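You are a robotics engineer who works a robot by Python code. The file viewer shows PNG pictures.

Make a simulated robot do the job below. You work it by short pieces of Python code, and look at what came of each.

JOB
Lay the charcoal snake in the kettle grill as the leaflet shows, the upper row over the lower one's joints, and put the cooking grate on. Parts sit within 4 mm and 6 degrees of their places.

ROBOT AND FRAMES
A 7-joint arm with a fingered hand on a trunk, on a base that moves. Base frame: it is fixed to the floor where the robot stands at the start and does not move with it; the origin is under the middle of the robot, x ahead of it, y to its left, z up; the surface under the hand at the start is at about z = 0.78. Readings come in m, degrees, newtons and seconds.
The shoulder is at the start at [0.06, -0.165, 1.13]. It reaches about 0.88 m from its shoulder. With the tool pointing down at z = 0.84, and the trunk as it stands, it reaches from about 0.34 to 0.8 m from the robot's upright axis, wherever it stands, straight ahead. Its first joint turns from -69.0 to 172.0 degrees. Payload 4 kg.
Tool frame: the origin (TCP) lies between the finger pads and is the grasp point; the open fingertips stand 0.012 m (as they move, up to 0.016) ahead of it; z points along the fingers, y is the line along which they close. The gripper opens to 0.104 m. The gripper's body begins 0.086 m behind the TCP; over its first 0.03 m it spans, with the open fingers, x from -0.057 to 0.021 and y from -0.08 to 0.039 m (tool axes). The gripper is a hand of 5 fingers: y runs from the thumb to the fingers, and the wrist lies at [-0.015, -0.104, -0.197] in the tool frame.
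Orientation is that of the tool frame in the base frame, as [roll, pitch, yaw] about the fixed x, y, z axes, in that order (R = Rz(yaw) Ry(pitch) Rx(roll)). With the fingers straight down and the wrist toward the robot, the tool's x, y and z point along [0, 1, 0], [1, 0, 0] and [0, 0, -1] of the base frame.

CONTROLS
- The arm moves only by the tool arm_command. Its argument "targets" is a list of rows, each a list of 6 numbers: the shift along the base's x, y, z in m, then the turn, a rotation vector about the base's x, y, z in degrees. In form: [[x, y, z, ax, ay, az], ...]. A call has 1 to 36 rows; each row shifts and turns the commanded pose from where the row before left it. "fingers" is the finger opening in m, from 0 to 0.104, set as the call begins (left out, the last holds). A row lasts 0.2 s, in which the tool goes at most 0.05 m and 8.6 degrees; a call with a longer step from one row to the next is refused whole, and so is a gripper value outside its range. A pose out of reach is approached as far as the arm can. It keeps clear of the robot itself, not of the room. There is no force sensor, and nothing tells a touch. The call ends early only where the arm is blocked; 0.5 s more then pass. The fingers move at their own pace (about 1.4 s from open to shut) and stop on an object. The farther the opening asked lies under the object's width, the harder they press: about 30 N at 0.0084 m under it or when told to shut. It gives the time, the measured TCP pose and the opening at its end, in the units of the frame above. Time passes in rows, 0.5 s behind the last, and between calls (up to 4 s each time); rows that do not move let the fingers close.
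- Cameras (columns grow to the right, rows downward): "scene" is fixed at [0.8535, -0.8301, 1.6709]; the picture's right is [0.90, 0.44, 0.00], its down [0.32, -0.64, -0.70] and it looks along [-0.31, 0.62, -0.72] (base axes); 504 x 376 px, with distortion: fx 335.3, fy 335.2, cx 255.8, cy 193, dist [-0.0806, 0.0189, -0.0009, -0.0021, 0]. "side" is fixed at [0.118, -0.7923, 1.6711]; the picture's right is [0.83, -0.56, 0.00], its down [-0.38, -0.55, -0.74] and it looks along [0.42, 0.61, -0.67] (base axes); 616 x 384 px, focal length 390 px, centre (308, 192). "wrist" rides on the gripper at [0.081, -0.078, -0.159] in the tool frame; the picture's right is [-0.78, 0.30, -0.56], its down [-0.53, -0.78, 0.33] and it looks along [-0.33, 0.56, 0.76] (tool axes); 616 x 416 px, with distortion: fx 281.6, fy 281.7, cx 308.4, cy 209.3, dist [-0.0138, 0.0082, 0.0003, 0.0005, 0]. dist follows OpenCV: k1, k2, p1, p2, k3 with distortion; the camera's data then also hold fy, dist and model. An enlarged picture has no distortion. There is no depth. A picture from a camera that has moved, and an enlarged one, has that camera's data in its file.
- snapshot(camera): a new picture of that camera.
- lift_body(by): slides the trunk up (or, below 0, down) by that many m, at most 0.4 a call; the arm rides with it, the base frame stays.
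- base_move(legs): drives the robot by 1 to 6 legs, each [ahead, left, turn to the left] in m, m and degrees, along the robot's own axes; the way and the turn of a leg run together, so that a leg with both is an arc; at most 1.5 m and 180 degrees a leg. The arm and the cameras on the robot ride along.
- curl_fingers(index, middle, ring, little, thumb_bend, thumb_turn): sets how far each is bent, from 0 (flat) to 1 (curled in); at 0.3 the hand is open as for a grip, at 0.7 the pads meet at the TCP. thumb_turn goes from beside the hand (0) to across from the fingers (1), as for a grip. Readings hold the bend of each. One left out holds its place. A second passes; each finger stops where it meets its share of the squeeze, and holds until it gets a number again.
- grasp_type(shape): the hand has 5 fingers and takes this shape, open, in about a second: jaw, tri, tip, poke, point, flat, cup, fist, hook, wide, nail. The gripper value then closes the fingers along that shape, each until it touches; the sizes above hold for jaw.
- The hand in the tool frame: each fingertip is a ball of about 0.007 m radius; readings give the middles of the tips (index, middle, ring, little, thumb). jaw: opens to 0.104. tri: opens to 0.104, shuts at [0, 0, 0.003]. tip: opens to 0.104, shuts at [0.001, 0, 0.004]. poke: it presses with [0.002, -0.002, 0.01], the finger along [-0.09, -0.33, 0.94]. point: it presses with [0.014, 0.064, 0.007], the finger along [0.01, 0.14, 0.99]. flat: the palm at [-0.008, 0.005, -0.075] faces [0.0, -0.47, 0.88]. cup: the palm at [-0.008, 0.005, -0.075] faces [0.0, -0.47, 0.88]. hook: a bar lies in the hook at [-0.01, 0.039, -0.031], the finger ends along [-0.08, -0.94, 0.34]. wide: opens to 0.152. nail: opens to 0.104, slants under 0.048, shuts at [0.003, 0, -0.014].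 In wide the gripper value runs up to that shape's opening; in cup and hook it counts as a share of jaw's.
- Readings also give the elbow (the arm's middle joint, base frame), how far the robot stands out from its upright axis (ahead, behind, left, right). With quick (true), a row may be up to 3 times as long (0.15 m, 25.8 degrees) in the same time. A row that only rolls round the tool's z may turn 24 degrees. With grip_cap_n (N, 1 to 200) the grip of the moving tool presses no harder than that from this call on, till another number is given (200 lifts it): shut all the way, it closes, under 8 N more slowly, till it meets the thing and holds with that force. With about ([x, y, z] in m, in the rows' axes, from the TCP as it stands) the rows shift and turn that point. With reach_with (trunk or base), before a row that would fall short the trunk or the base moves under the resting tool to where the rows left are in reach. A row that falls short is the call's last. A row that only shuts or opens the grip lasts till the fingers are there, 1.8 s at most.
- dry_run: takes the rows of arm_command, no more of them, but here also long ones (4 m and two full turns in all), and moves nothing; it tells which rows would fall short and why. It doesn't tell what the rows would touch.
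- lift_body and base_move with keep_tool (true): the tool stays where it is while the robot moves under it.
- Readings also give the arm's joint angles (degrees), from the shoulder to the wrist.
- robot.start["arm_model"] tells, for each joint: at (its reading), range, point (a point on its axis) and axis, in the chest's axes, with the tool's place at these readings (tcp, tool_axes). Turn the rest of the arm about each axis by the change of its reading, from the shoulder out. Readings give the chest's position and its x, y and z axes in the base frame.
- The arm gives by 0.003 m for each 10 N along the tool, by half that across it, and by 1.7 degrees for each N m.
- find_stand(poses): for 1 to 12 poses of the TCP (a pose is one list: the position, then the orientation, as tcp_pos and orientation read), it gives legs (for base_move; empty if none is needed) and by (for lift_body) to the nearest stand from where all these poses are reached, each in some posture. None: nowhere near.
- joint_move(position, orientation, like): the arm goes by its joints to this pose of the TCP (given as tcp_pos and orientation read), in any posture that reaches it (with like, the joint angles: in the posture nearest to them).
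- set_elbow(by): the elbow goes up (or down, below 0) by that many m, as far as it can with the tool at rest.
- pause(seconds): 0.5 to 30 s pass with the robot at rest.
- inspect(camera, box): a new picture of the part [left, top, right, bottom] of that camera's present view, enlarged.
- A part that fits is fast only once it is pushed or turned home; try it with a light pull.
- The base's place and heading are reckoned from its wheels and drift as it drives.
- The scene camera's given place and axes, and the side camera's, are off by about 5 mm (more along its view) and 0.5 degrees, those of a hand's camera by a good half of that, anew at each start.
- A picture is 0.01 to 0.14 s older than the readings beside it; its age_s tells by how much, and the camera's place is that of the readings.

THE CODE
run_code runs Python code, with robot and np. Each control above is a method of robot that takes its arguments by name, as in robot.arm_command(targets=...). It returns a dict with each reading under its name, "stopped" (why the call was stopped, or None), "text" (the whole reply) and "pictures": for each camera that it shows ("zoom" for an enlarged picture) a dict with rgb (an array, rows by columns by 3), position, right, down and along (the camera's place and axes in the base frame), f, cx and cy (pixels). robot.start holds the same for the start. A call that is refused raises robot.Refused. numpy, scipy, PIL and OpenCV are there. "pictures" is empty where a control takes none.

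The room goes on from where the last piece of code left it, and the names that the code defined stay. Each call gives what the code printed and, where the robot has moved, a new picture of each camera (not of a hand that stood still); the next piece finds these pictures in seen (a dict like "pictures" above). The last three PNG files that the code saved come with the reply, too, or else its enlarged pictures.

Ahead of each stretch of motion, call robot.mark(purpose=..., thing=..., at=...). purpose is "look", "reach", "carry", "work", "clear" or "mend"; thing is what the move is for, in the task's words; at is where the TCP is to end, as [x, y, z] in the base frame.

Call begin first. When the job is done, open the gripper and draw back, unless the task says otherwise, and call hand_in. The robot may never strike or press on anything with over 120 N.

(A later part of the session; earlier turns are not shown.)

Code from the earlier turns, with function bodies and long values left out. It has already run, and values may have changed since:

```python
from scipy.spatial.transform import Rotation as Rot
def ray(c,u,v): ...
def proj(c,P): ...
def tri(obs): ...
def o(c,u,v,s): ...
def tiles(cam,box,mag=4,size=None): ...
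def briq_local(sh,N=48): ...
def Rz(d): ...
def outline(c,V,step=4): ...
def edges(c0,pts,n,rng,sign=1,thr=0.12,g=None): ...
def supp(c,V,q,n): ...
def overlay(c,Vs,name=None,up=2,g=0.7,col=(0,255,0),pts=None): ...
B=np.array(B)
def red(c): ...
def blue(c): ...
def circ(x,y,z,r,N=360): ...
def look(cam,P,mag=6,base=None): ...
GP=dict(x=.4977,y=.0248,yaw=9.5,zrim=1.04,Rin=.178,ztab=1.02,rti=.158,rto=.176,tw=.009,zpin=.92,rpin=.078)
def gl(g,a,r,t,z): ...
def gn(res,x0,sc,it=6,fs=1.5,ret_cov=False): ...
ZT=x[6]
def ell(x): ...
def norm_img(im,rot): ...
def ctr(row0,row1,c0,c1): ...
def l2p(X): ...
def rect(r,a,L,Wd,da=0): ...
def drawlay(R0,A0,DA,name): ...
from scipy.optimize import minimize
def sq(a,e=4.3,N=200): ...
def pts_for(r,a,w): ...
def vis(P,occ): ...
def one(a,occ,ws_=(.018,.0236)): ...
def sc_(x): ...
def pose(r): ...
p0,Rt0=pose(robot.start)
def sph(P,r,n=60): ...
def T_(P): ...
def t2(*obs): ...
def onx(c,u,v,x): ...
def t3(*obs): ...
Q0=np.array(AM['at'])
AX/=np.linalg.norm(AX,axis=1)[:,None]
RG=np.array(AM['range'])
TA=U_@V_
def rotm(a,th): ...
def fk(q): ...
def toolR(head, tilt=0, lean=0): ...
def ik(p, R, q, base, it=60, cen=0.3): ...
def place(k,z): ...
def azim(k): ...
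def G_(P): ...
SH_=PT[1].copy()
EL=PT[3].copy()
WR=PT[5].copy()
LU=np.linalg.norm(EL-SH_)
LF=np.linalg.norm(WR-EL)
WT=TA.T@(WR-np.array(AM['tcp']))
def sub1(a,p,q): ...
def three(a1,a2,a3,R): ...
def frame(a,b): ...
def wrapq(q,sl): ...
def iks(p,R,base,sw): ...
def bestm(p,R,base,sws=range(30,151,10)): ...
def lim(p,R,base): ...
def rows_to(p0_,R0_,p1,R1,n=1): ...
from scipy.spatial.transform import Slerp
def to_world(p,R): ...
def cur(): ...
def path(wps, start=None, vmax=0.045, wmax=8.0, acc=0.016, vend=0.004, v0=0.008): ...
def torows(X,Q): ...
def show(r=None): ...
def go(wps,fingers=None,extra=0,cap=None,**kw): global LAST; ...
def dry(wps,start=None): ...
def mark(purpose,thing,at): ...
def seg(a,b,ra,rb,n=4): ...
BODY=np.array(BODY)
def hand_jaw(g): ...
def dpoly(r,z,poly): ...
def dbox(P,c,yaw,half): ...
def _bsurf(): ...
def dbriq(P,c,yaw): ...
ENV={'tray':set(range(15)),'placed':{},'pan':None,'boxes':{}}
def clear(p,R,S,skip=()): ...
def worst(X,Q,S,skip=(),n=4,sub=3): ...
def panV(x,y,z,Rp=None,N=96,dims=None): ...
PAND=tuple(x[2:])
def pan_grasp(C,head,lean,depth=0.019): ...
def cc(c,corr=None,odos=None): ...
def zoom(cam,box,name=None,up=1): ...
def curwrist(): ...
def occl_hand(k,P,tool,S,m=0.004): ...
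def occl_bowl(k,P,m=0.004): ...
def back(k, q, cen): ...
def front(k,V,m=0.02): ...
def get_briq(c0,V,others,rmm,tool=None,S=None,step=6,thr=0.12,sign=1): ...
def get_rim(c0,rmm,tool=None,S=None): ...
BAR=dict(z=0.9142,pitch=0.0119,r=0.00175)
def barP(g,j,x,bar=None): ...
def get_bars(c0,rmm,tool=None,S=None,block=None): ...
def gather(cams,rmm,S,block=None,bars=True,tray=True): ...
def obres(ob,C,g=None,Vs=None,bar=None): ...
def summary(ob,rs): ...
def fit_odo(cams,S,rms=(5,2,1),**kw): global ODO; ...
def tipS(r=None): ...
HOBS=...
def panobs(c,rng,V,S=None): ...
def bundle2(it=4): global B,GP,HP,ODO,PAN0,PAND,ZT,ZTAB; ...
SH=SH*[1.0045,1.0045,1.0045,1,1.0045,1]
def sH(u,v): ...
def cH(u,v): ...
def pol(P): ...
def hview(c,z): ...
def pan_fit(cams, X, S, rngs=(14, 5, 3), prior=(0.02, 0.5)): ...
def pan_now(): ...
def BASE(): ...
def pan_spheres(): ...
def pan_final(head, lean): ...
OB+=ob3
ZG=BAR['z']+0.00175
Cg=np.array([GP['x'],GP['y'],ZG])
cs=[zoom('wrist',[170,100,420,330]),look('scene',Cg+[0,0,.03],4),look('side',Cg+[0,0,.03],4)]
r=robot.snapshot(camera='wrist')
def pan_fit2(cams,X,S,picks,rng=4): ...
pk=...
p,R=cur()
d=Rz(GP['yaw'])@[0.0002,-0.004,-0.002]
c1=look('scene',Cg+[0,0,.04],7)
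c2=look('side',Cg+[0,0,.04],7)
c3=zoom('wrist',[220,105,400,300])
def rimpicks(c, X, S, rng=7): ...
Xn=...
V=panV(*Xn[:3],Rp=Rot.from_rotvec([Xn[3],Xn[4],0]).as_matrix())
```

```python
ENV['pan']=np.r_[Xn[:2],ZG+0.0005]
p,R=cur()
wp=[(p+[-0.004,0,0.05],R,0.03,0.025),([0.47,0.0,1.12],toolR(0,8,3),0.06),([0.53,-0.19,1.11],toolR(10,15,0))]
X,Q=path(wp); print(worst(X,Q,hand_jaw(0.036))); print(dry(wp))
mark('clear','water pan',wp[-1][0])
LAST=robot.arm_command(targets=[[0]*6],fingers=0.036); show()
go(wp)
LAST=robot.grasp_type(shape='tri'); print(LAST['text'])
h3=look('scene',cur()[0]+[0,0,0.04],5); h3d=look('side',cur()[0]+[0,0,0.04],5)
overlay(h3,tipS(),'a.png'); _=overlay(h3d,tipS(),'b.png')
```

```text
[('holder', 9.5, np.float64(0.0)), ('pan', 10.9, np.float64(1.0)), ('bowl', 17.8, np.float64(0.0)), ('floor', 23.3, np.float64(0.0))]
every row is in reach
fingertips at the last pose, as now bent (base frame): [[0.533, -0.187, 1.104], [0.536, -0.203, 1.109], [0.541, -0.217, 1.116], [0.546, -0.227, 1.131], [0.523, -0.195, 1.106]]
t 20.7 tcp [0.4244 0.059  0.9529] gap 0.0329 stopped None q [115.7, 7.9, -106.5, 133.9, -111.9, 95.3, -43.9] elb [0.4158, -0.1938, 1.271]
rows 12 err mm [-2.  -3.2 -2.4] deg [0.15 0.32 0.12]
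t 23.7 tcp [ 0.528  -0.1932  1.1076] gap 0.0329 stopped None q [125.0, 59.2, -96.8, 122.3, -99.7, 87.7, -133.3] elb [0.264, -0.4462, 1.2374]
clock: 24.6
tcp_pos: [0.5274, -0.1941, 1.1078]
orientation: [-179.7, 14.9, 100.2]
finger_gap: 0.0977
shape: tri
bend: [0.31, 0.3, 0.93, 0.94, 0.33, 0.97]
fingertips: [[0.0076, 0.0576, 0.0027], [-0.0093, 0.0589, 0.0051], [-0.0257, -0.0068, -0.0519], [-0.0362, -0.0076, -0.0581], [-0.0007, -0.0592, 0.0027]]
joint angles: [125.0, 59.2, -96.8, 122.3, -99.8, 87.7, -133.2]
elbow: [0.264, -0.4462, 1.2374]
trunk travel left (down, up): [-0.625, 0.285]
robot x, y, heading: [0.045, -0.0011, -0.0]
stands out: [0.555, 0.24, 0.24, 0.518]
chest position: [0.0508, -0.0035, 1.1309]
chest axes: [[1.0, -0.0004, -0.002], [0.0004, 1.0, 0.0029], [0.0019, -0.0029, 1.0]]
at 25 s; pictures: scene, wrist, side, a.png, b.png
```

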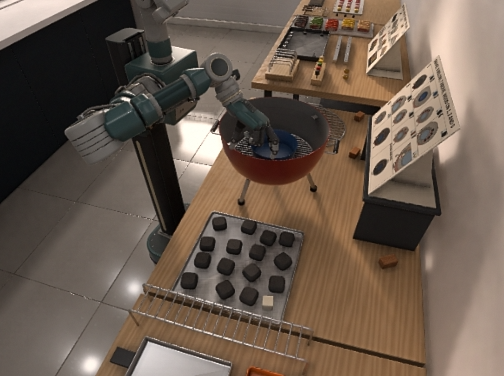

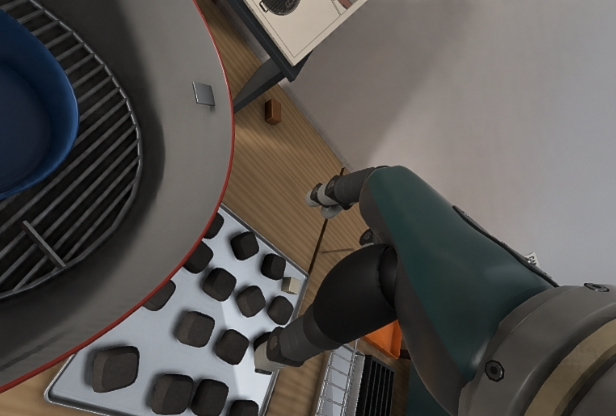

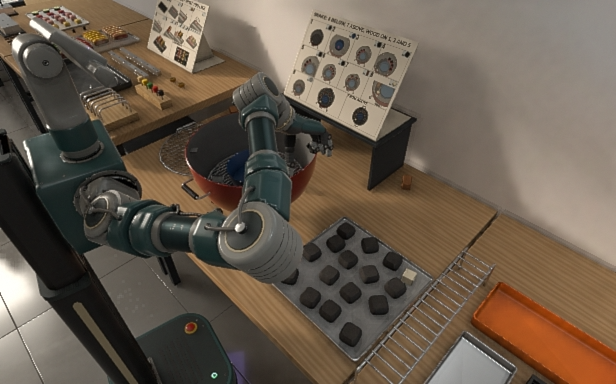

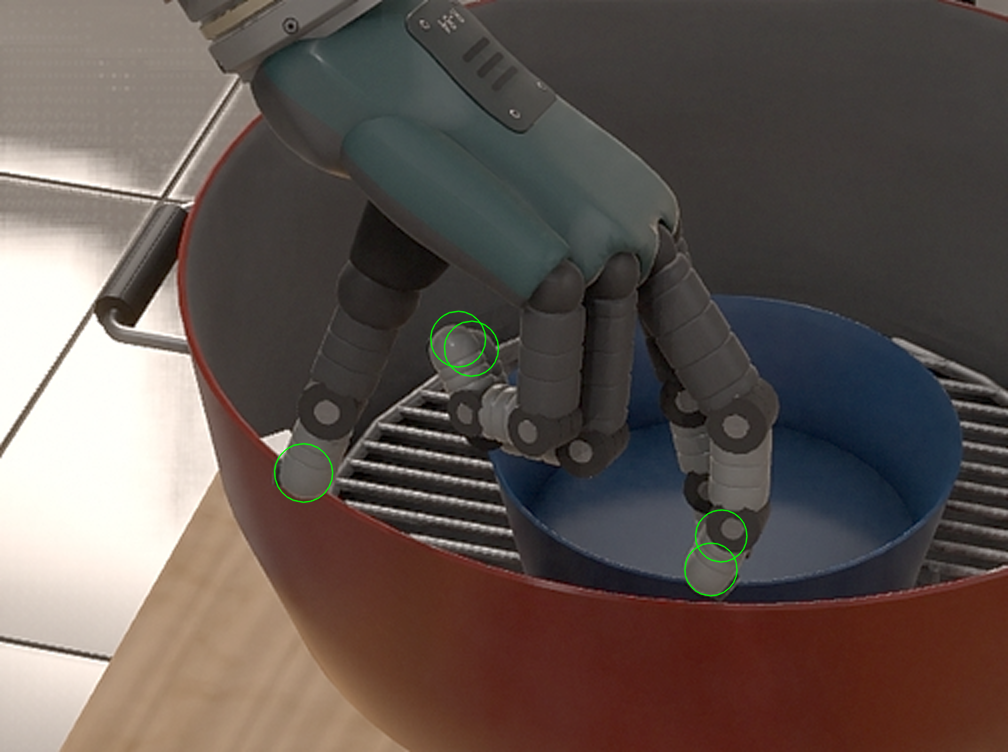

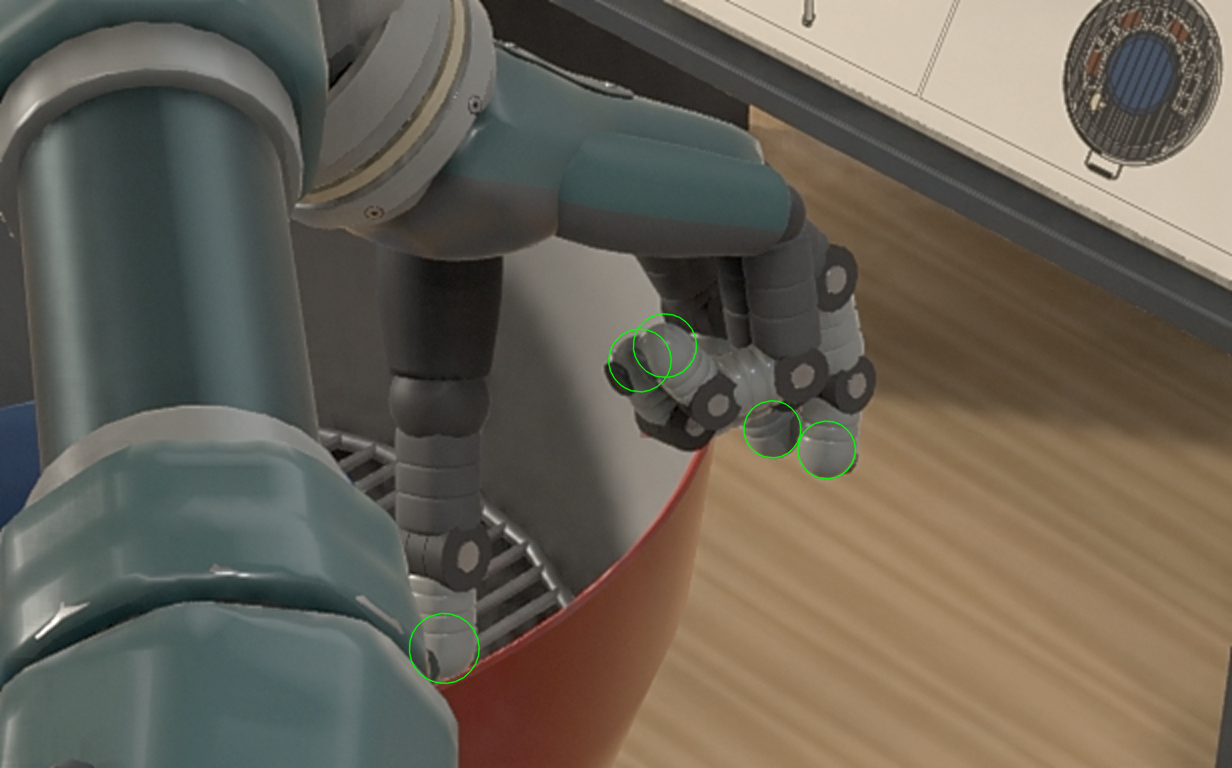

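```python
p0_,Rt0_=p0,Rt0
def t2(*obs):
    p,R=cur(); P,e=tri([(cc(c),u,v) for c,u,v in obs]); return R.T@(P-p),e
def onx(c,u,v,x):
    p,R=cur(); o_,d=ray(cc(c),u,v); o_=R.T@(o_-p); d=R.T@d; return o_+d*(x-o_[0])/d[0]
for n,a,b in [('litPIP',(529,430),(801,375)),('litDIP',(464,412),(716,403)),('midPIP',(735,427),(836,276)),('midDIP',(732,527),(853,384)),('thIP',(326,411),(468,554)),('thMCP',(378,292),(440,405)),('litMCP',(556,288),(775,215))]: print(n,t2(o(h3,*a,2),o(h3d,*b,2)))
print('ringPIP',onx(h3,581/2,452/2,-0.038),'idxPIP',onx(h3,686/2,401/2,0.002),'idxDIP',onx(h3,704/2,490/2,0.001))
P_3=(*pose(LAST),1); HOBS+=[('s2',P_3,o(h3,425,24,2)),('s3',P_3,o(h3,541,86,2)),('s4',P_3,o(h3,515,113,2)),('f2',P_3,o(h3,291,26,2)),('f2',P_3,o(h3d,476,104,2))]
V4=tiles('wrist',[0,0,310,416],2.5); Vp=panV(*ENV['pan'])
ob4=gather(V4,2,hand_jaw(0.104),block=[Vp]); print(summary(ob4,obres(ob4,cc))); OB+=ob4; R_=bundle2(3); print(R_['h'][-10:].round(1)); print(summary(ob4,obres(ob4,cc))); ZG=BAR['z']+0.00175
c1=look('scene',Cg+[0,0,.04],7); c2=look('side',Cg+[0,0,.04],7)
Xp,V=pan_fit([c1,c2]+V4,np.r_[Xn[:2],ZG,0,0],hand_jaw(0.104),(5,3),(0.02,0.001)); print(G_(Xp[:3]),ZG); print(B)
```

```text
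litPIP (array([-0.0519,  0.0166, -0.0435]), [0.0002, 0.0002])
litDIP (array([-0.044 , -0.0025, -0.0427]), [0.0006, 0.0006])
midPIP (array([-0.0184,  0.0629, -0.0406]), [0.0005, 0.0005])
midDIP (array([-0.0163,  0.0646, -0.0115]), [0.0002, 0.0002])
thIP (array([-0.007 , -0.0514, -0.0196]), [0.0001, 0.0001])
thMCP (array([ 0.0041, -0.0419, -0.0507]), [0.0004, 0.0004])
litMCP (array([-0.0486,  0.0199, -0.0804]), [0.0003, 0.0003])
ringPIP [-0.038   0.0273 -0.0343] idxPIP [ 0.002   0.0453 -0.0364] idxDIP [ 0.001   0.0528 -0.0126]
{'b': (661, 1.0), 'bar': (69, 0.61), 'rim': (169, 0.83)}
{'e': (4373, 0.14), 'g': (54, 0.46), 'f': (40, 0.33), 'h': (48, 0.54), 't': (22, 0.7), 'pan': (258, 0.27), 'p': (67, 0.26)}
{'x': 0.4953, 'y': 0.034, 'yaw': 10.3623, 'zrim': 1.0396, 'Rin': 0.1807, 'ztab': 1.0193, 'rti': 0.16, 'rto': 0.178, 'tw': 0.0097, 'zpin': 0.9221, 'rpin': 0.0785}
z [0.7832 0.7801 0.913  0.012 ] pan [ 0.9431 -0.3028  0.0827  0.0709  0.0489] odo {0: array([0., 0., 0.]), 1: array([ 0.0003,  0.0011, -0.011 ])}
scene [ 0.2 -0.3 -1.2] [ 0.22 -0.01  0.22]
side [-1.2  0.5 -1.2] [-0.08 -0.    0.03]
wrist [ 1.5 -2.8 -2.7] [ 0.36  0.08 -0.11]
[-1.6  0.4 -0.5 -0.3 -1.3  0.2 -1.2 -0.6 -1.2  0.5]
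{'b': (661, 0.22), 'bar': (69, 0.46), 'rim': (169, 0.25)}
pan [0.4956 0.0347 0.9158] tilt deg [ 0. -0.] med 0.53 [40, 40, 58, 35, 29, 10]
[0.0004 0.0006 0.9158] 0.9147715336021517
[[  0.4291  -0.2463  39.3397]
 [  0.5239  -0.2162   4.2656]
 [  0.6005  -0.2288   1.4807]
 [  0.6562  -0.2069   8.8319]
 [  0.4368  -0.3355  22.0689]
 [  0.5185  -0.3072  16.6282]
 [  0.5936  -0.2945   6.0652]
 [  0.6787  -0.2899 -24.7433]
 [  0.4559  -0.3946  14.7306]
 [  0.5309  -0.382    4.4268]
 [  0.6098  -0.3657 -21.1643]
 [  0.6929  -0.369   19.5615]
 [  0.4588  -0.4714  22.2475]
 [  0.5669  -0.4501 -31.1253]
 [  0.6373  -0.4374  -0.6624]]
at 29 s; pictures: 180_zoom.png, 181_zoom.png, 182_zoom.png
```

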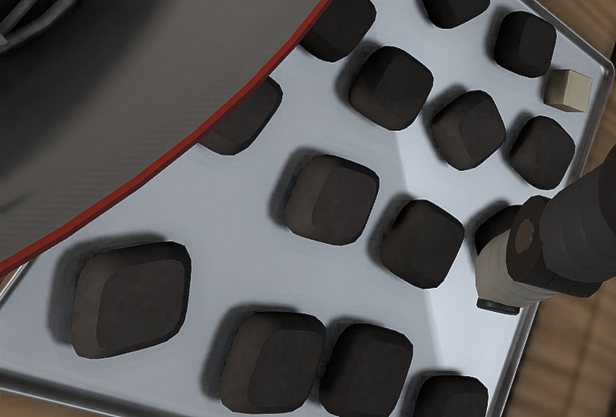

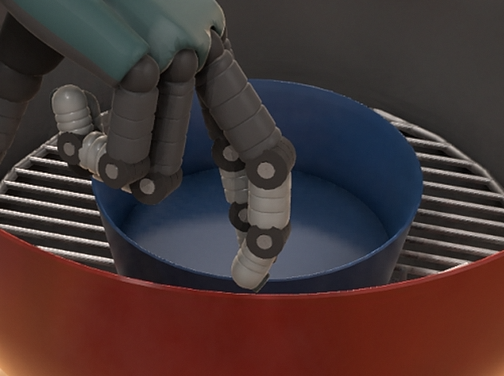

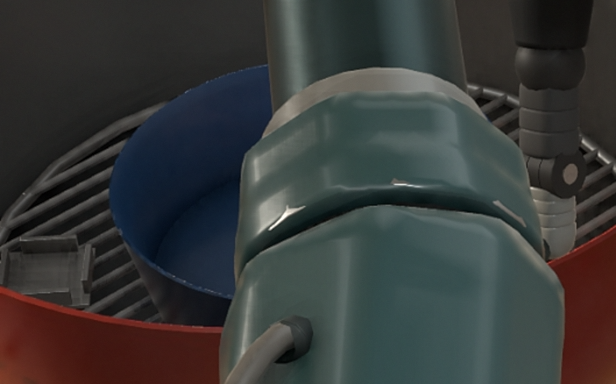

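```python
ZG=0.9152; ENV['pan']=np.r_[Xp[:2],ZG+0.0005]; HB=SH[2]
def hand_tri(g,tip=False):
    y=g/2+0.007; f=(0.104-g)/0.104; S=[]; ip=(0.001,-0.0514+0.025*f,-0.0196+0.002*f); mc=(0.004,-0.042+0.009*f,-0.05)
    S+=seg((0,-y,0.003),ip,0.0078,0.009,5)+seg(ip,mc,0.009,0.011)+seg(mc,(0.002,-0.028,-0.085),0.011,0.017)
    for x,zt,dip,pip,mcp in [(0.007,0.0035,(0.009,0.051-0.03*f,-0.013),(0.011,0.043-0.018*f,-0.037),(0.011,0.02,-0.079)),(-0.010,0.0035,(-0.010,0.0646-0.045*f,-0.0115),(-0.011,0.063-0.028*f,-0.0406+0.006*f),(-0.011,0.025,-0.077))]:
        S+=seg((x,y,zt),dip,0.007,0.008,4)+seg(dip,pip,0.008,0.0095)+seg(pip,mcp,0.0095,0.011)
    S+=seg((-0.03,0.022,-0.078),(-0.030,0.027,-0.034),0.011,0.0095)+seg((-0.030,0.027,-0.034),(-0.028,0.002,-0.034),0.0095,0.008)+seg((-0.028,0.002,-0.034),(-0.0257,-0.0068,-0.052),0.008,0.007)
    S+=seg((-0.047,0.017,-0.08),(-0.045,0.0166,-0.0435),0.01,0.0085)+seg((-0.045,0.0166,-0.0435),(-0.04,-0.0025,-0.043),0.0085,0.0075)
    return np.vstack([S,BODY])
TG={}
for k in range(8): TG['L%d'%(k+1)]=dict(c=place(k,ZG+HB/2),az=azim(k),side=1 if k<4 else -1)
for k in range(7): TG['U%d'%(k+1)]=dict(c=place(k+.5,ZG+1.5*HB),az=azim(k+.5),side=1 if k<3 else -1)
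def grip_pose(c,head,side,u,dz=0.005,tilt=15,lean=0):
    R=toolR(head,tilt,lean); xh=Rz(head)@[0,1,0]; return np.array(c)+xh*u*side+[0,0,dz]-R@[0,0,0.003],R
def thead(n): return TG[n]['az']-90*TG[n]['side']
ORDER=['L1','L2','L3','L4','L8','L7','L6','L5','U1','U2','U3','U7','U6','U5','U4']
ENV['placed']={}
for n in ORDER:
    t=TG[n]; out=[]
    for u,tilt in ((0.005,15),(0.005,10),(0.005,5),(0.007,10)):
        p,R=grip_pose(t['c'],thead(n),t['side'],u,0.005,tilt); cl=clear(p,R,hand_tri(0.0475)); out.append(' '.join('%s %.1f'%(k,v*1000) for k,v in sorted(cl.items(),key=lambda x:x[1])[:3]))
    print(n,round(thead(n)),' | '.join(out)); ENV['placed'][n]=(t['c'],t['az'])
ENV['placed']={}
for i in range(15):
    out=[]
    for h in [B[i,2]+90*j for j in (-1,0,1)]:
        if h<-50 or h>125: continue
        p,R=grip_pose(np.r_[B[i,:2],ZT+HB/2],h,1,0.0,0.005,12); cl=clear(p,R,hand_tri(0.06),('b%d'%i,'floor')); out.append('%4d m%3d '%(h,bestm(p,R,BASE())[0])+' '.join('%s %.0f'%(k,v*1000) for k,v in sorted(cl.items(),key=lambda x:x[1])[:3]))
    print(i,' | '.join(out))
```

```text
L1 35 holder -1.1 tab 1.4 bowl 7.2 | holder -1.1 tab 5.5 floor 11.4 | holder -1.1 pan 7.9 tab 11.1 | holder -0.8 tab 4.2 floor 11.4
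L2 5 L1 2.4 bowl 7.2 floor 10.8 | L1 2.2 floor 11.4 pan 11.8 | L1 2.0 pan 7.7 floor 12.0 | L1 3.2 floor 11.4 pan 13.4
L3 -25 tab -5.5 L2 2.4 bowl 7.2 | tab -0.6 L2 2.2 floor 11.4 | L2 2.0 tab 6.0 pan 7.7 | tab -2.5 L2 3.2 floor 11.4
L4 -55 tab 1.4 L3 2.4 bowl 7.2 | L3 2.2 tab 5.5 floor 11.4 | L3 2.0 pan 7.8 tab 11.1 | L3 3.2 tab 4.2 floor 11.4
L8 5 stop -6.4 floor 10.8 bowl 12.7 | stop -6.2 bowl 7.5 floor 11.4 | stop -6.1 bowl 2.6 floor 12.0 | stop -5.7 bowl 5.6 floor 11.4
L7 35 L8 0.2 floor 10.8 bowl 12.7 | L8 0.7 bowl 7.5 floor 11.4 | L8 1.2 bowl 2.6 floor 12.0 | L8 1.5 bowl 5.6 floor 11.4
L6 65 L7 0.2 floor 10.8 bowl 12.7 | L7 0.7 bowl 7.5 floor 11.4 | L7 1.2 bowl 2.6 tab 7.3 | L7 1.5 bowl 5.6 floor 11.4
L5 95 L4 -2.8 L6 0.2 floor 10.8 | L4 -1.9 L6 0.7 bowl 7.5 | L4 -1.4 L6 1.2 bowl 2.6 | L4 -1.2 L6 1.5 bowl 5.6
U1 20 L2 10.8 L1 12.3 bowl 13.5 | L2 11.4 L1 12.3 bowl 20.5 | L2 12.0 L1 12.3 pan 25.1 | L2 11.4 L1 12.3 bowl 18.5
U2 -10 U1 2.4 L3 10.8 L2 12.3 | U1 2.2 L3 11.4 L2 12.3 | U1 2.0 L3 12.0 L2 12.3 | U1 3.2 L3 11.4 L2 12.3
U3 -40 U2 2.4 tab 7.9 L4 10.8 | U2 2.2 L4 11.4 L3 12.3 | U2 2.0 L4 12.0 L3 12.3 | U2 3.2 tab 11.3 L4 11.4
U7 20 L7 10.8 L8 12.3 bowl 16.3 | bowl 11.2 L7 11.4 L8 12.3 | bowl 6.4 L7 12.0 L8 12.3 | bowl 9.3 L7 11.4 L8 12.3
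U6 50 tab -2.3 U7 0.2 L6 10.8 | tab -7.6 U7 0.7 bowl 11.2 | tab -7.7 U7 1.2 bowl 6.4 | tab -8.9 U7 1.5 bowl 9.3
U5 80 U6 0.2 L5 10.8 L6 12.3 | U6 0.7 bowl 11.2 L5 11.4 | U6 1.2 bowl 6.4 L5 12.0 | U6 1.5 bowl 9.3 L5 11.4
U4 110 U3 -2.8 U5 0.2 L4 10.8 | U3 -1.9 U5 0.7 bowl 11.2 | U3 -1.4 U5 1.2 bowl 6.4 | U3 -1.2 U5 1.5 bowl 9.3
0   39 m  7 b1 27 b4 43 b5 58
1    4 m 16 bowl -8 b2 5 stop 16 |   94 m 40 b5 19 b6 43 b2 43
2    1 m 23 b3 -10 bowl -3 b1 7 |   91 m 57 b6 -4 b3 15 b1 36
3    8 m 28 b2 -11 bowl -5 b7 45 |   98 m 50 b7 13 b2 29 b6 46
4   22 m 13 b5 13 b8 32 b9 41 |  112 m 44 b8 -6 b0 13 b9 48
5   16 m 22 b6 4 b4 18 b2 40 |  106 m 48 b9 7 b1 17 b0 39
6    6 m 24 b5 8 b7 9 b2 25 |   96 m 50 b2 -4 b10 0 b1 34
7  -24 m 30 b11 22 b6 22 b2 26 |   65 m 57 b3 19 b11 22 b10 31
8   14 m 21 b9 4 b4 31 b5 38 |  104 m 41 b4 -6 b12 6 b9 42
9    4 m 26 b8 8 b10 8 b13 27 |   94 m 48 b5 7 b13 13 b6 39
10  -21 m 25 b11 12 b9 18 b14 18 |   68 m 60 b6 6 b14 19 b13 25
11   19 m 18 b10 17 b14 26 b7 38 |  109 m-99 b7 5 b10 31 b14 38
12   22 m 35 rack 11 b8 30 b13 31 |  112 m 31 rack -7 b8 4 b9 58
13  -31 m 25 rack 1 b14 6 b9 16 |   58 m 65 rack 10 b14 13 b9 21
14    0 m 27 b13 -0 rack 7 b11 26 |   89 m 36 rack -3 b10 4 b11 23
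at 29 s; pictures: none, as the robot has not moved
```

```python
import inspect as _i
_clear0=clear
def clear(p,R,S,skip=()):
    out=_clear0(p,R,S,skip)
    if 'holder' not in skip:
        P=p+S[:,:3]@R.T; out['holder']=float((dbox(P,gl(GP,140,0.116,0,0.92),140+GP['yaw'],[0.019,0.019,0.0047])-S[:,3]).min())
    return out
def gpose(c,head,side,g):
    # g: u (outward), dz, tilt, lean, heading offset, shift along the pinch
    R=toolR(head+g[4],g[2],g[3]); return np.array(c)+Rz(head)@[g[5] if len(g)>5 else 0,g[0]*side,g[1]]-R@[0,0,0.003],R
def contacts(side,g,gap=0.0475):
    p,R=gpose([0,0,0],0,side,g); y=gap/2+0.007
    return np.array([p+R@t for t in ([0,-y,0.003],[0.007,y,0.0035],[-0.010,y,0.0035])])
def opt_grip(n,g0,free=(0,1,2,3,4),verbose=True):
    t=TG[n]; S=hand_tri(0.0475); sc=np.array([1e-3,1e-3,1,1,1.])
    def f(x,full=False):
        g=np.array(g0,float); g[list(free)]=x*sc[list(free)]; p,R=gpose(t['c'],thead(n),t['side'],g); cl=clear(p,R,S)
        for dz in (0.008,0.02,0.035):
            for k,v in clear(p+[0,0,dz],R,S).items(): cl[k]=min(cl.get(k,1),v)
        c=contacts(t['side'],g)*1000; cost=0
        for k,v in cl.items():
            v*=1000; need=3.5 if (k[0] in 'LU' or k in('stop','holder')) else 3 if k=='floor' else 8; cost+=max(0,need-v)**2*(1 if need<8 else 0.3)
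        cost+=np.sum(np.maximum(0,np.abs(c[:,1])-13)**2)*0.3+np.sum(np.maximum(0,c[:,2]-7)**2)+np.sum(np.maximum(0,-2-c[:,2])**2)+0.01*g[4]**2+0.02*g[3]**2+0.002*g[2]**2+0.01*(g[0]*1000)**2
        return (g,cl,c) if full else cost
    x0=np.array(g0,float)[list(free)]/sc[list(free)]; s=minimize(f,x0,method='Nelder-Mead',options=dict(initial_simplex=x0+np.r_[[np.zeros(len(x0))],2*np.eye(len(x0))],maxfev=250)); g,cl,c=f(s.x,True)
    if verbose: print(n,(g/sc).round(1),' '.join('%s %.1f'%(k,v*1000) for k,v in sorted(cl.items(),key=lambda x:x[1])[:4]),'contacts',c[:,1:].round(0).tolist())
    return g
GR={}; tray_=ENV['tray']; ENV['tray']=set(); ENV['placed']={}
for n in ORDER:
    t=TG[n]
    if n!='L8': GR[n]=opt_grip(n,[0.005,0.005,6 if t['side']>0 else 15,0,0])
    ENV['placed'][n]=(t['c'],t['az'])
ENV['placed']={}; ENV['tray']=tray_
```

```text
L1 [ 1.5  6.4  7.1 -0.3  0.4] holder 4.7 pan 7.9 tab 11.9 floor 13.0 contacts [[1.0, 7.0], [9.0, 5.0], [-8.0, 7.0]]
L2 [ 5.2  6.8  4.8 -0.3 -2.8] L1 3.4 pan 8.0 floor 13.7 bowl 19.9 contacts [[7.0, 7.0], [11.0, 6.0], [-6.0, 7.0]]
L3 [ 6.1  7.   3.2 -0.1 -1.7] L2 3.4 pan 7.8 tab 7.9 floor 14.2 contacts [[7.0, 7.0], [12.0, 6.0], [-5.0, 7.0]]
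L4 [ 5.2  6.8  4.7 -0.3 -2.8] L3 3.4 pan 8.0 tab 10.9 floor 13.7 contacts [[7.0, 7.0], [11.0, 6.0], [-6.0, 7.0]]
L7 [ 5.1  6.5  8.9 -1.   5.8] L8 3.3 bowl 7.9 tab 9.4 floor 12.5 contacts [[-8.0, 7.0], [5.0, 4.0], [-12.0, 7.0]]
L6 [ 5.1  6.5  8.9 -1.   5.8] L7 3.3 bowl 7.9 floor 12.5 tab 12.9 contacts [[-8.0, 7.0], [5.0, 4.0], [-12.0, 7.0]]
L5 [10.1  4.2 12.   4.1  8.4] L4 0.4 L6 3.2 bowl 6.6 floor 9.3 contacts [[-15.0, 2.0], [1.0, 4.0], [-15.0, 8.0]]
U1 [-0.   4.9  0.   0.  -0. ] L1 12.2 L2 12.5 pan 20.2 L3 33.3 contacts [[-0.0, 5.0], [7.0, 4.0], [-10.0, 4.0]]
U2 [ 5.1  6.8  2.5 -0.5 -3.3] U1 3.4 L3 13.8 L2 14.3 tab 19.6 contacts [[7.0, 7.0], [10.0, 6.0], [-7.0, 6.0]]
U3 [ 5.1  6.8  2.5 -0.5 -3.3] U2 3.4 L4 13.8 L3 14.3 tab 19.3 contacts [[7.0, 7.0], [10.0, 6.0], [-7.0, 6.0]]
U7 [-0.2  7.   0.9  0.   0. ] bowl 8.0 L8 14.3 L7 14.5 pan 24.0 contacts [[0.0, 7.0], [7.0, 6.0], [-10.0, 7.0]]
U6 [ 4.   5.6 20.5 -3.  10. ] U7 3.2 tab 7.8 L6 9.2 L7 14.5 contacts [[-9.0, 7.0], [8.0, 1.0], [-8.0, 7.0]]
U5 [ 5.3  6.8  5.4 -0.5  5.1] U6 3.3 bowl 7.9 L5 13.5 L6 14.3 contacts [[-8.0, 7.0], [4.0, 5.0], [-12.0, 7.0]]
U4 [9.8 4.3 8.  5.1 8.2] U3 0.7 U5 3.3 bowl 6.6 L5 8.8 contacts [[-14.0, 2.0], [1.0, 6.0], [-15.0, 8.0]]
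at 29 s; pictures: none, as the robot has not moved
```

```python
def bc(i): return np.r_[B[i,:2],ZT+HB/2]
Cg=np.array([GP['x'],GP['y'],ZG])
def held_spheres(rel):
    L=briq_local(SH,16); L=L[[j for j in range(len(L)) if j//16 in (0,2,3,5)]]; return np.c_[L@rel[1].T+rel[0],np.zeros(len(L))]
def midR(Ra,Rb,t): return Slerp([0,1],Rot.from_matrix([Ra,Rb]))(t).as_matrix()
def over_pts(pin,ptray):
    # a point above the inside of the bowl and one above its outside, between a place and a spot on the table
    d=(ptray-Cg)[:2]; d/=np.linalg.norm(d); a=np.r_[Cg[:2]+0.6*(pin-Cg)[:2]+0.03*d,1.095]; rr=np.linalg.norm((ptray-Cg)[:2]); b=np.r_[Cg[:2]+d*max(0.30,min(rr-0.04,0.36)),1.085]
    return a,b
def reach_wps(pg,Rg,start=None,inside=True):
    p,R=start or cur(); a,b=over_pts(p,pg); wp=[]
    if inside: wp+=[(a,midR(R,Rg,0.25),0.06),(b,midR(R,Rg,0.8),0.10)]
    pre=pg+[0,0,0.05]; out=(pg-Cg)[:2]; out/=np.linalg.norm(out)
    if np.linalg.norm((pg-Cg)[:2])<0.31: wp+=[(pg+np.r_[out*0.04,0.13],midR(R,Rg,0.97),0.05)]
    return wp+[(pre,Rg,0.025),(pg,Rg,0,0.022)]
def carry_wps(pp,Rp,start=None,hover=0.014):
    p,R=start or cur(); a,b=over_pts(pp,p); out=(p-Cg)[:2]; out/=np.linalg.norm(out); wp=[(p+[0,0,0.05],R,0.025,0.025)]
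    if np.linalg.norm((p-Cg)[:2])<0.31: wp+=[(p+np.r_[out*0.04,0.13],midR(R,Rp,0.03),0.05)]
    inw=(Cg-pp)[:2]; inw/=np.linalg.norm(inw)
    return wp+[(b+[0,0,0.01],midR(R,Rp,0.25),0.10),(a+[0,0,0.01],midR(R,Rp,0.85),0.06),(pp+np.r_[inw*0.002,0.06],Rp,0.025),(pp+[0,0,hover],Rp,0,0.022)]
def options(n,cands=None,g=None,top=5):
    t=TG[n]; g=GR[n] if g is None else g; out=[]; base=BASE()
    for i in (cands or ENV['tray']):
        for h in [B[i,2]+90*j for j in (-1,0,1)]:
            if h<-45 or h>115: continue
            p,R=gpose(bc(i),h,t['side'],g); cl=clear(p,R,hand_tri(0.06),('b%d'%i,'floor'))
            for dz in (0.02,0.05):
                for k,v in clear(p+[0,0,dz],R,hand_tri(0.06),('b%d'%i,'floor')).items(): cl[k]=min(cl[k],v) if k in cl else v
            k=min(cl,key=lambda k:cl[k]-(0.008 if k in('bowl','rack') else 0)); m=bestm(p,R,base)[0]
            if cl[k]>(0.014 if k in('bowl','rack') else 0.005) and m>3: out.append((round(abs(h-thead(n))),i,round(h,1),k,round(cl[k]*1000),round(m)))
    return sorted(out)[:top]
ERR=[]
def do_reach(n,i,h,inside=True,opening=0.06,name='charcoal briquette'):
    global CURG
    t=TG[n]; h=B[i,2]+90*round((h-B[i,2])/90); pg,Rg=gpose(bc(i),h,t['side'],GR[n]); wp=reach_wps(pg,Rg,inside=inside); X,Q=path(wp)
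    w=worst(X,Q,hand_tri(opening),('floor',),5,2); d=dry(wp).split('\n')[0]; print('reach',len(X),w,d); CURG=(n,i,h,pg,Rg); return wp,(d.startswith('every') and min(x[1] for x in w)>2.5)
print(options('L1'))
wp,ok=do_reach('L1',0,39,False)
if ok: mark('reach','charcoal briquette',CURG[3]); go(wp,fingers=0.06); print(LAST['fingertips'])
```

```text
[(4, 0, np.float64(39.3), 'b1', 27, 10), (13, 4, np.float64(22.1), 'b5', 14, 16), (16, 11, np.float64(19.6), 'b10', 17, 19), (29, 6, np.float64(6.1), 'b5', 8, 31), (30, 7, np.float64(65.3), 'b3', 20, 59)]
reach 13 [('b0', 5.7, np.float64(12.0)), ('b1', 27.4, np.float64(12.0)), ('b4', 44.4, np.float64(12.0)), ('bowl', 49.7, np.float64(3.0)), ('b5', 54.8, np.float64(12.0))] would fall short: row 1 (row 1: joint 7 at its end (1 is at the shoulder); short by 0.042 m and 5.0 degrees; another posture of the arm reaches the last pose; with reach_with the robot looks for a place from which the rows are in reach)
at 31 s; pictures: scene, wrist, side
```

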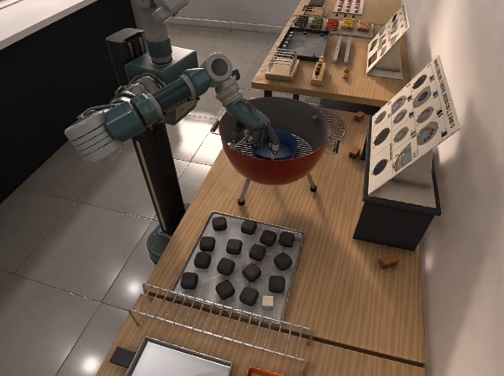

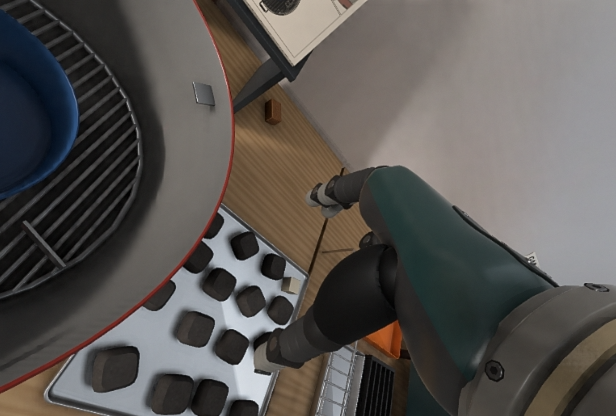

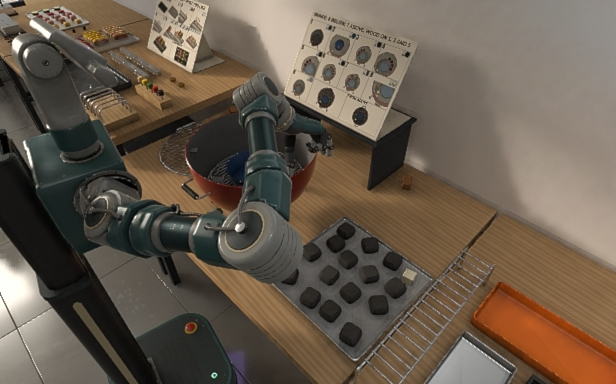

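```python
def ik_all(p,R,base,sw):
    Rb=Rz(base[2]); org=np.array([base[0],base[1],1.13+base[3]]); pc=Rb.T@(np.array(p)-org)-[0.0027,-0.0055,-0.004]; Rc=Rb.T@R
    w=pc+Rc@WT; d=w-SH_; D=np.linalg.norm(d)
    if D>LU+LF-0.002: return []
    qg=np.degrees(np.arccos(np.clip((D*D-LU*LU-LF*LF)/(2*LU*LF),-1,1))); q40=np.degrees(np.arccos((EL-SH_)@(WR-EL)/LU/LF)); q4=qg-q40+Q0[3]
    R4=rotm(AX[3],np.radians(q4-Q0[3])); w0_=EL+R4@(WR-EL)-SH_
    u=d/D; dn=np.array([0,0,-1.]); dn=dn-u*(u@dn); dn/=np.linalg.norm(dn); rt=np.cross(dn,u); e=dn*np.cos(np.radians(sw))+rt*np.sin(np.radians(sw))
    Rs=frame(d,e)@frame(w0_,EL-SH_).T; out=[]
    for a in three(AX[0],AX[1],AX[2],Rs):
        qa=wrapq(a+Q0[:3],slice(0,3))
        if not -90<qa[1]<90: continue
        for b in three(AX[4],AX[5],AX[6],(Rs@R4).T@Rc@TA.T):
            q=np.r_[qa,q4,wrapq(b+Q0[4:],slice(4,7))]; out.append((np.min(np.minimum(q-RG[:,0],RG[:,1]-q)),q,Rb@(SH_+Rs@(EL-SH_))+org))
    return out
def branch(p,R,base,sws=range(40,141,10)):
    o_={}
    for sw in sws:
        for m,q,e in ik_all(p,R,base,sw):
            o_.setdefault(int(np.sign(q[5])),[]).append((m,sw,q))
    return o_
def brs(p,R,base):
    b=branch(p,R,base); s=''
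    for sg in (1,-1):
        if sg not in b: s+='   --   '; continue
        ok=[x for x in b[sg] if x[0]>2]; m=max(b[sg],key=lambda x:x[0]); s+=' %+d: m%3d sw%3d-%3d q567 %4d %4d %4d |'%(sg,m[0],ok[0][1] if ok else 0,ok[-1][1] if ok else 0,*m[2][4:]) 
    return s
base=BASE(); print(base); GR['L8']=np.array([0.005,0.005,12,-18,5])
for n in ORDER:
    t=TG[n]; p,R=gpose(t['c'],thead(n),t['side'],GR[n]); print('%3s'%n,brs(p,R,base),'HI',brs(p+[0,0,0.15],R,base))
for i,h in ((0,39),(0,-51),(4,22),(5,16),(7,-25),(7,65),(11,20),(12,22),(13,-31),(13,59),(1,94),(3,99),(10,-21)):
    p,R=gpose(bc(i),h,1,GR['L1']); print('b%2d %3d'%(i,h),brs(p,R,base),'HI',brs(p+[0,0,0.25],R,base))
```

```text
(np.float64(0.051094133864283305), np.float64(0.00025945060500878834), np.float64(-0.033894303855989245), 0.0009000000000001229)
 L1  +1: m 17 sw 60-140 q567 -129   96 -110 | -1: m 17 sw 60-140 q567   50  -96   69 | HI  +1: m 25 sw 80-140 q567  -99   87 -110 | -1: m 25 sw 80-140 q567   80  -87   69 |
 L2  +1: m 23 sw 80-140 q567 -112   87  -74 | -1: m 23 sw 80-140 q567   67  -87  105 | HI  +1: m 26 sw 90-140 q567  -91   87  -86 | -1: m 26 sw 90-140 q567   88  -87   93 |
 L3  +1: m 18 sw 90-140 q567 -106   96  -61 | -1: m 18 sw 90-140 q567   73  -96  118 | HI  +1: m 18 sw100-140 q567  -82   92  -73 | -1: m 18 sw100-140 q567   97  -92  106 |
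 L4  +1: m 13 sw100-140 q567  -89  101  -50 | -1: m 13 sw100-140 q567   90 -101  129 | HI  +1: m 10 sw120-140 q567  -69  101  -64 | -1: m 10 sw120-140 q567  110 -101  115 |
 L8  +1: m 24 sw 70-140 q567 -102   85 -116 | -1: m 24 sw 70-140 q567   77  -85   63 | HI  +1: m 30 sw 80-140 q567  -73   78 -128 | -1: m 30 sw 80-140 q567  106  -78   51 |
 L7  +1: m 25 sw 50-130 q567 -111   55 -144 | -1: m 25 sw 40-130 q567   55  -86   17 | HI  +1: m 16 sw 50-130 q567  -87   64 -155 | -1: m 32 sw 50-130 q567   82  -81   23 |
 L6  +1: m 15 sw 40-130 q567 -118   92  156 | -1: m 43 sw 40-130 q567   78  -69  -15 | HI  +1: m 21 sw 40-140 q567  -46   46  150 | -1: m 49 sw 40-140 q567  105  -65  -15 |
 L5  +1: m 52 sw 40-140 q567  -61   56  117 | -1: m 51 sw 40-120 q567  109  -63  -59 | HI  +1: m 49 sw 40-140 q567  -43   63  116 | -1: m 40 sw 40-120 q567  118  -74  -54 |
 U1  +1: m 23 sw 60-140 q567 -117   83  -88 | -1: m 23 sw 60-140 q567   62  -83   91 | HI  +1: m 33 sw 80-140 q567  -87   74  -99 | -1: m 33 sw 80-140 q567   92  -74   80 |
 U2  +1: m 21 sw 90-140 q567 -106   93  -68 | -1: m 21 sw 90-140 q567   73  -93  111 | HI  +1: m 22 sw100-140 q567  -81   87  -81 | -1: m 22 sw100-140 q567   98  -87   98 |
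 U3  +1: m 16 sw100-140 q567  -92   96  -55 | -1: m 16 sw100-140 q567   87  -96  124 | HI  +1: m 13 sw120-140 q567  -71   95  -70 | -1: m 13 sw120-140 q567  108  -95  109 |
 U7  +1: m 18 sw 40-130 q567 -125   95 -136 | -1: m 18 sw 40-130 q567   54  -95   43 | HI  +1: m 28 sw 60-130 q567  -92   80 -130 | -1: m 28 sw 60-130 q567   87  -80   49 |
 U6  +1: m 10 sw 40-140 q567  -98   28 -159 | -1: m 29 sw 40-140 q567   57  -85   -3 | HI  +1: m  5 sw140-140 q567  -49   33  164 | -1: m 38 sw 40-140 q567   89  -72    1 |
 U5  +1: m 34 sw 40-140 q567  -51   47  135 | -1: m 54 sw 40-130 q567  109  -59  -35 | HI  +1: m 36 sw 40-140 q567  -41   62  135 | -1: m 42 sw 40-130 q567  120  -72  -35 |
 U4  +1: m 42 sw 40-140 q567  -50   71  102 | -1: m 38 sw 40-120 q567  120  -76  -73 | HI  +1: m 36 sw 40-140 q567  -24   78   99 | -1: m 27 sw 40-110 q567  136  -84  -72 |
b 0  39  +1: m  9 sw 40-100 q567 -127   85  155 | -1: m  9 sw 40-100 q567   52  -85  -24 | HI  +1: m  0 sw  0-  0 q567  -88   99 -172 | -1: m 10 sw 40- 70 q567   91  -99    7 |
b 0 -51  +1: m  8 sw 90-120 q567 -135  102  -52 | -1: m  8 sw 90-120 q567   44 -102  127 | HI  +1: m  9 sw110-120 q567  -88  103  -67 | -1: m  9 sw100-120 q567   91 -103  112 |
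b 4  22  +1: m 12 sw 40- 50 q567 -129   83  159 | -1: m 15 sw 40- 90 q567   50  -83  -20 | HI  +1: m  0 sw  0-  0 q567  -91   90 -172 | -1: m 16 sw 40- 70 q567   88  -90    7 |
b 5  16  +1: m 23 sw 70-110 q567 -131   43 -143 | -1: m 23 sw 40-110 q567   39  -82   -5 | HI  +1: m 11 sw 40- 90 q567  -95   75 -160 | -1: m 24 sw 40- 90 q567   80  -84   18 |
b 7 -25  +1: m 31 sw 50-130 q567 -132   66 -104 | -1: m 44 sw 40-130 q567   47  -66   75 | HI  +1: m 33 sw 50-120 q567 -107   81 -119 | -1: m 33 sw 50-120 q567   72  -81   60 |
b 7  65  +1: m 58 sw 40-130 q567  -67   54  113 | -1: m 54 sw 40-120 q567  103  -60  -64 | HI  +1: m 41 sw 40-120 q567  -57   73  124 | -1: m 41 sw 40-120 q567  122  -73  -55 |
b11  20  +1: m 14 sw 40-130 q567 -131   70  157 | -1: m 68 sw 40-130 q567   78  -42   -6 | HI  +1: m  6 sw 40-110 q567 -122   93  165 | -1: m 45 sw 40-110 q567   96  -63   -7 |
b12  22  +1: m 31 sw 40- 90 q567 -118   83  140 | -1: m 38 sw 40- 90 q567   66  -75  -35 | HI  +1: m 11 sw 40- 60 q567  -99  103  160 | -1: m 27 sw 40- 60 q567   92  -87  -18 |
b13 -31  +1: m 28 sw 40-110 q567 -135   61 -111 | -1: m 42 sw 40-110 q567   37  -71   55 | HI  +1: m 25 sw 50- 90 q567 -115   89 -132 | -1: m 25 sw 50- 90 q567   64  -89   47 |
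b13  59  +1: m 59 sw 40-120 q567  -54   55   98 | -1: m 48 sw 40-120 q567  107  -66  -74 | HI  +1: m 31 sw 40- 90 q567  -60   83  117 | -1: m 31 sw 40- 90 q567  119  -83  -62 |
b 1  94  +1: m 43 sw 40-120 q567  -76   67  106 | -1: m 43 sw 40-120 q567  103  -67  -73 | HI  +1: m 38 sw 40-110 q567  -47   76  115 | -1: m 31 sw 40-110 q567  125  -83  -59 |
b 3  99  +1: m 47 sw 40-130 q567  -49   66   83 | -1: m 43 sw 40-120 q567  120  -70  -92 | HI  +1: m 31 sw 40-130 q567  -39   83   95 | -1: m 27 sw 40-120 q567  131  -87  -80 |
b10 -21  +1: m 28 sw 40-120 q567 -135   61 -111 | -1: m 42 sw 40-120 q567   37  -71   55 | HI  +1: m 32 sw 50-110 q567 -109   82 -129 | -1: m 32 sw 50-110 q567   70  -82   50 |
at 31 s; pictures: none, as the robot has not moved
```

```python
def fkw(q,base):
    t,R,ps,ax=fk(q); Rb=Rz(base[2]); org=np.array([base[0],base[1],1.13+base[3]]); return Rb@(t+[0.0027,-0.0055,-0.004])+org,Rb@R,(Rb@ps.T).T+org
qn=np.array(LAST['joint angles']); print(fkw(qn,base)[0],cur()[0])
for i,h,dp in ((0,39.3,[0.0,-0.06,0.18]),(11,19.6,[0,0,0.12]),(5,16.6,[0,-0.02,0.15]),(4,22,[0.02,0,0.15])):
    pg,Rg=gpose(bc(i),h,1,GR['L1']); pe=pg+dp
    for m,sw,q in branch(pe,Rg,base,(50,70,90,110))[-1]:
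        T=[fkw(qn+(q-qn)*t,base) for t in np.linspace(0,1,25)]; P=np.array([t[0] for t in T]); d=(P[-1]-P[0]); d/=np.linalg.norm(d); s_=np.clip((P-P[0])@d,0,np.linalg.norm(P[-1]-P[0])); dev=np.linalg.norm(P-P[0]-s_[:,None]*d,axis=1).max()
        cl=min(min(clear(t[0],t[1],hand_tri(0.104)).items(),key=lambda x:x[1])[::-1] for t in T)
        print(i,sw,round(m),q.round(0),'dev %.2f'%dev,cl,P[:,2].max().round(2))
```

```text
[ 0.5281 -0.1931  1.1064] [ 0.5277 -0.1931  1.1078]
0 50 13 [ -1.  62.  32. 131.  86. -94. -11.] dev 0.32 (0.04478732718830702, 'bowl') 1.4
0 70 13 [-34.  75.  55. 131.  93. -75. -11.] dev 0.27 (0.03876246177050258, 'bowl') 1.34
0 90 -45 [-111.   76.  120.  131.  101.  -57.  -13.] dev 0.22 (0.03029953366354545, 'bowl') 1.29
0 110 -41 [211.  63. 147. 131. 113. -39. -20.] dev 0.74 (-0.09566954829776186, 'floor') 1.42
11 50 37 [ 51.  50. -25.  80.  59. -78. -13.] dev 0.34 (0.05175325896249767, 'bowl') 1.41
11 70 49 [ 64.  60. -52.  80.  72. -66.  -8.] dev 0.31 (0.0437141559040663, 'bowl') 1.35
11 90 57 [ 89.  64. -90.  80.  86. -53.  -5.] dev 0.27 (0.0332068998712598, 'bowl') 1.29
11 110 20 [ 114.   60. -127.   80.  101.  -40.   -6.] dev 0.24 (0.023567638101042516, 'bowl') 1.24
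5 50 22 [ 18.  58.   7. 122.  61. -92.   6.] dev 0.31 (0.046315657678748394, 'bowl') 1.38
5 70 22 [ 16.  75.  -2. 122.  69. -76.  13.] dev 0.26 (0.041160123298732955, 'bowl') 1.33
5 90 3 [ 148.   87. -144.  122.   76.  -59.   19.] dev 0.20 (0.032672888639668524, 'bowl') 1.27
5 110 -32 [174.  71. 179. 122.  82. -41.  23.] dev 0.84 (-0.13382284470481853, 'floor') 1.47
4 50 14 [ -1.  59.  28. 130.  70. -92.  -1.] dev 0.31 (0.0450330315294208, 'bowl') 1.38
4 70 14 [-26.  73.  41. 130.  77. -75.   5.] dev 0.26 (0.03879716723009655, 'bowl') 1.33
4 90 -37 [-103.   79.  107.  130.   83.  -56.    8.] dev 0.21 (0.03153688375984381, 'bowl') 1.27
4 110 -36 [206.  68. 147. 130.  89. -38.  10.] dev 0.79 (-0.11082154313003723, 'floor') 1.44
at 31 s; pictures: none, as the robot has not moved
```

```python
pg,Rg=gpose(bc(11),B[11,2],1,GR['L1']); pe=pg+[0,0,0.13]
qe=[x for x in branch(pe,Rg,base,(90,))[-1]][0][2]; print(qe.round(0))
for pa,Ra in (([0.70,-0.36,1.04],toolR(-5,8,25)),([0.72,-0.36,1.02],toolR(0,10,20)),([0.68,-0.34,1.04],toolR(0,15,20))):
    qa=branch(np.array(pa),Ra,base,(90,))[1][0][2]
    T=[fkw(qa+(qe-qa)*t,base) for t in np.linspace(0,1,25)]; P=np.array([t[0] for t in T]); d=(P[-1]-P[0]); d/=np.linalg.norm(d); s_=np.clip((P-P[0])@d,0,np.linalg.norm(P[-1]-P[0])); dev=np.linalg.norm(P-P[0]-s_[:,None]*d,axis=1).max()
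    cl=min(min(clear(t[0],t[1],hand_tri(0.06)).items(),key=lambda x:x[1])[::-1] for t in T)
    print(qa.round(0),'dev %.2f'%dev,cl,dry([(pa,Ra)]).split('\n')[0]); print(P[::4].round(2).tolist())
```

```text
[ 91.  64. -91.  80.  86. -54.  -5.]
[ 102.   70.  -96.  102. -136.   52. -128.] dev 0.20 (0.1102154007883304, 'bowl') every row is in reach
[[0.7, -0.36, 1.04], [0.7, -0.24, 1.05], [0.72, -0.21, 1.15], [0.77, -0.29, 1.21], [0.79, -0.4, 1.15], [0.77, -0.43, 1.03], [0.69, -0.37, 0.94]]
[  98.   67.  -94.   94. -128.   50. -139.] dev 0.20 (0.11331536596227856, 'rack') every row is in reach
[[0.72, -0.36, 1.02], [0.72, -0.24, 1.05], [0.74, -0.22, 1.15], [0.78, -0.3, 1.2], [0.8, -0.41, 1.15], [0.77, -0.44, 1.02], [0.69, -0.37, 0.94]]
[ 104.   69.  -97.  106. -133.   60. -134.] dev 0.21 (0.07273051311968445, 'bowl') every row is in reach
[[0.68, -0.34, 1.04], [0.67, -0.21, 1.04], [0.7, -0.17, 1.14], [0.76, -0.25, 1.21], [0.79, -0.37, 1.16], [0.77, -0.42, 1.04], [0.69, -0.37, 0.94]]
at 33 s; pictures: scene, wrist, side
```

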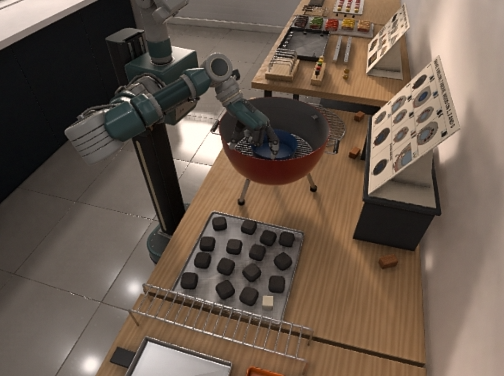

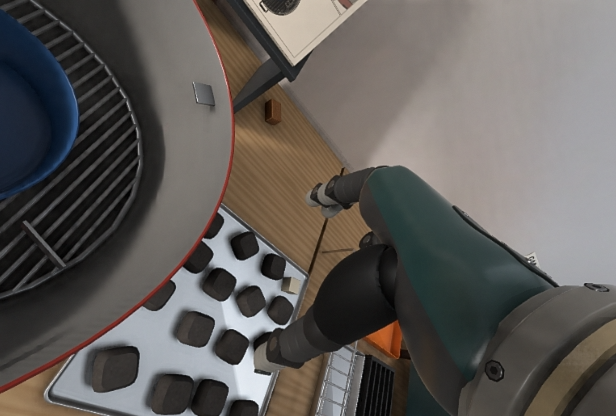

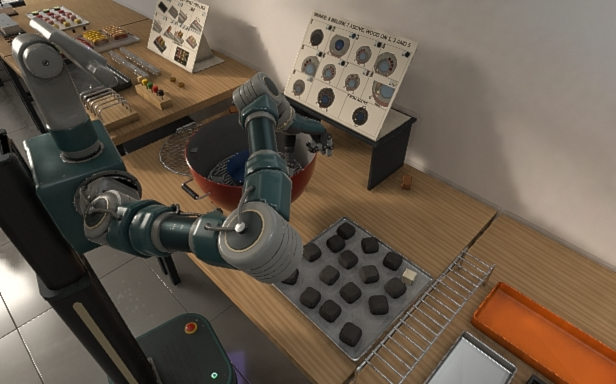

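```python
for qa in ([92,62,-92,85,-105,22,-145],[95,62,-100,85,-100,20,-145],[95,62,-100,85,-110,28,-150]):
    qa=np.array(qa,float); pa,Ra,_=fkw(qa,base)
    T=[fkw(qa+(qe-qa)*t,base) for t in np.linspace(0,1,25)]; P=np.array([t[0] for t in T]); d=(P[-1]-P[0]); d/=np.linalg.norm(d); s_=np.clip((P-P[0])@d,0,np.linalg.norm(P[-1]-P[0])); dev=np.linalg.norm(P-P[0]-s_[:,None]*d,axis=1).max()
    cl=min(min(clear(t[0],t[1],hand_tri(0.06)).items(),key=lambda x:x[1])[::-1] for t in T)
    print(pa,Rot.from_matrix(Ra).as_euler('xyz',degrees=True).round(0),'dev %.2f'%dev,cl,dry([(pa,Ra)]).split('\n')[0]); print(P[::4].round(2).tolist())
```

```text
[ 0.77   -0.2729  1.0273] [149. -16. 100.] dev 0.20 (0.11037666626495458, 'rack') every row is in reach
[[0.77, -0.27, 1.03], [0.77, -0.23, 1.1], [0.79, -0.28, 1.18], [0.81, -0.38, 1.18], [0.8, -0.45, 1.1], [0.76, -0.44, 1.0], [0.69, -0.37, 0.94]]
[ 0.7606 -0.272   0.9948] [153. -19.  99.] dev 0.21 (0.10775001372920279, 'rack') every row is in reach
[[0.76, -0.27, 0.99], [0.77, -0.24, 1.08], [0.8, -0.29, 1.15], [0.81, -0.38, 1.16], [0.8, -0.45, 1.09], [0.76, -0.45, 0.99], [0.69, -0.37, 0.94]]
[ 0.7551 -0.3075  0.9698] [158.  -3.  99.] dev 0.21 (0.10901742079932854, 'rack') every row is in reach
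[[0.76, -0.31, 0.97], [0.76, -0.24, 1.05], [0.79, -0.27, 1.14], [0.81, -0.36, 1.16], [0.8, -0.44, 1.1], [0.76, -0.45, 1.0], [0.69, -0.37, 0.94]]
at 35 s; pictures: scene, wrist, side
```

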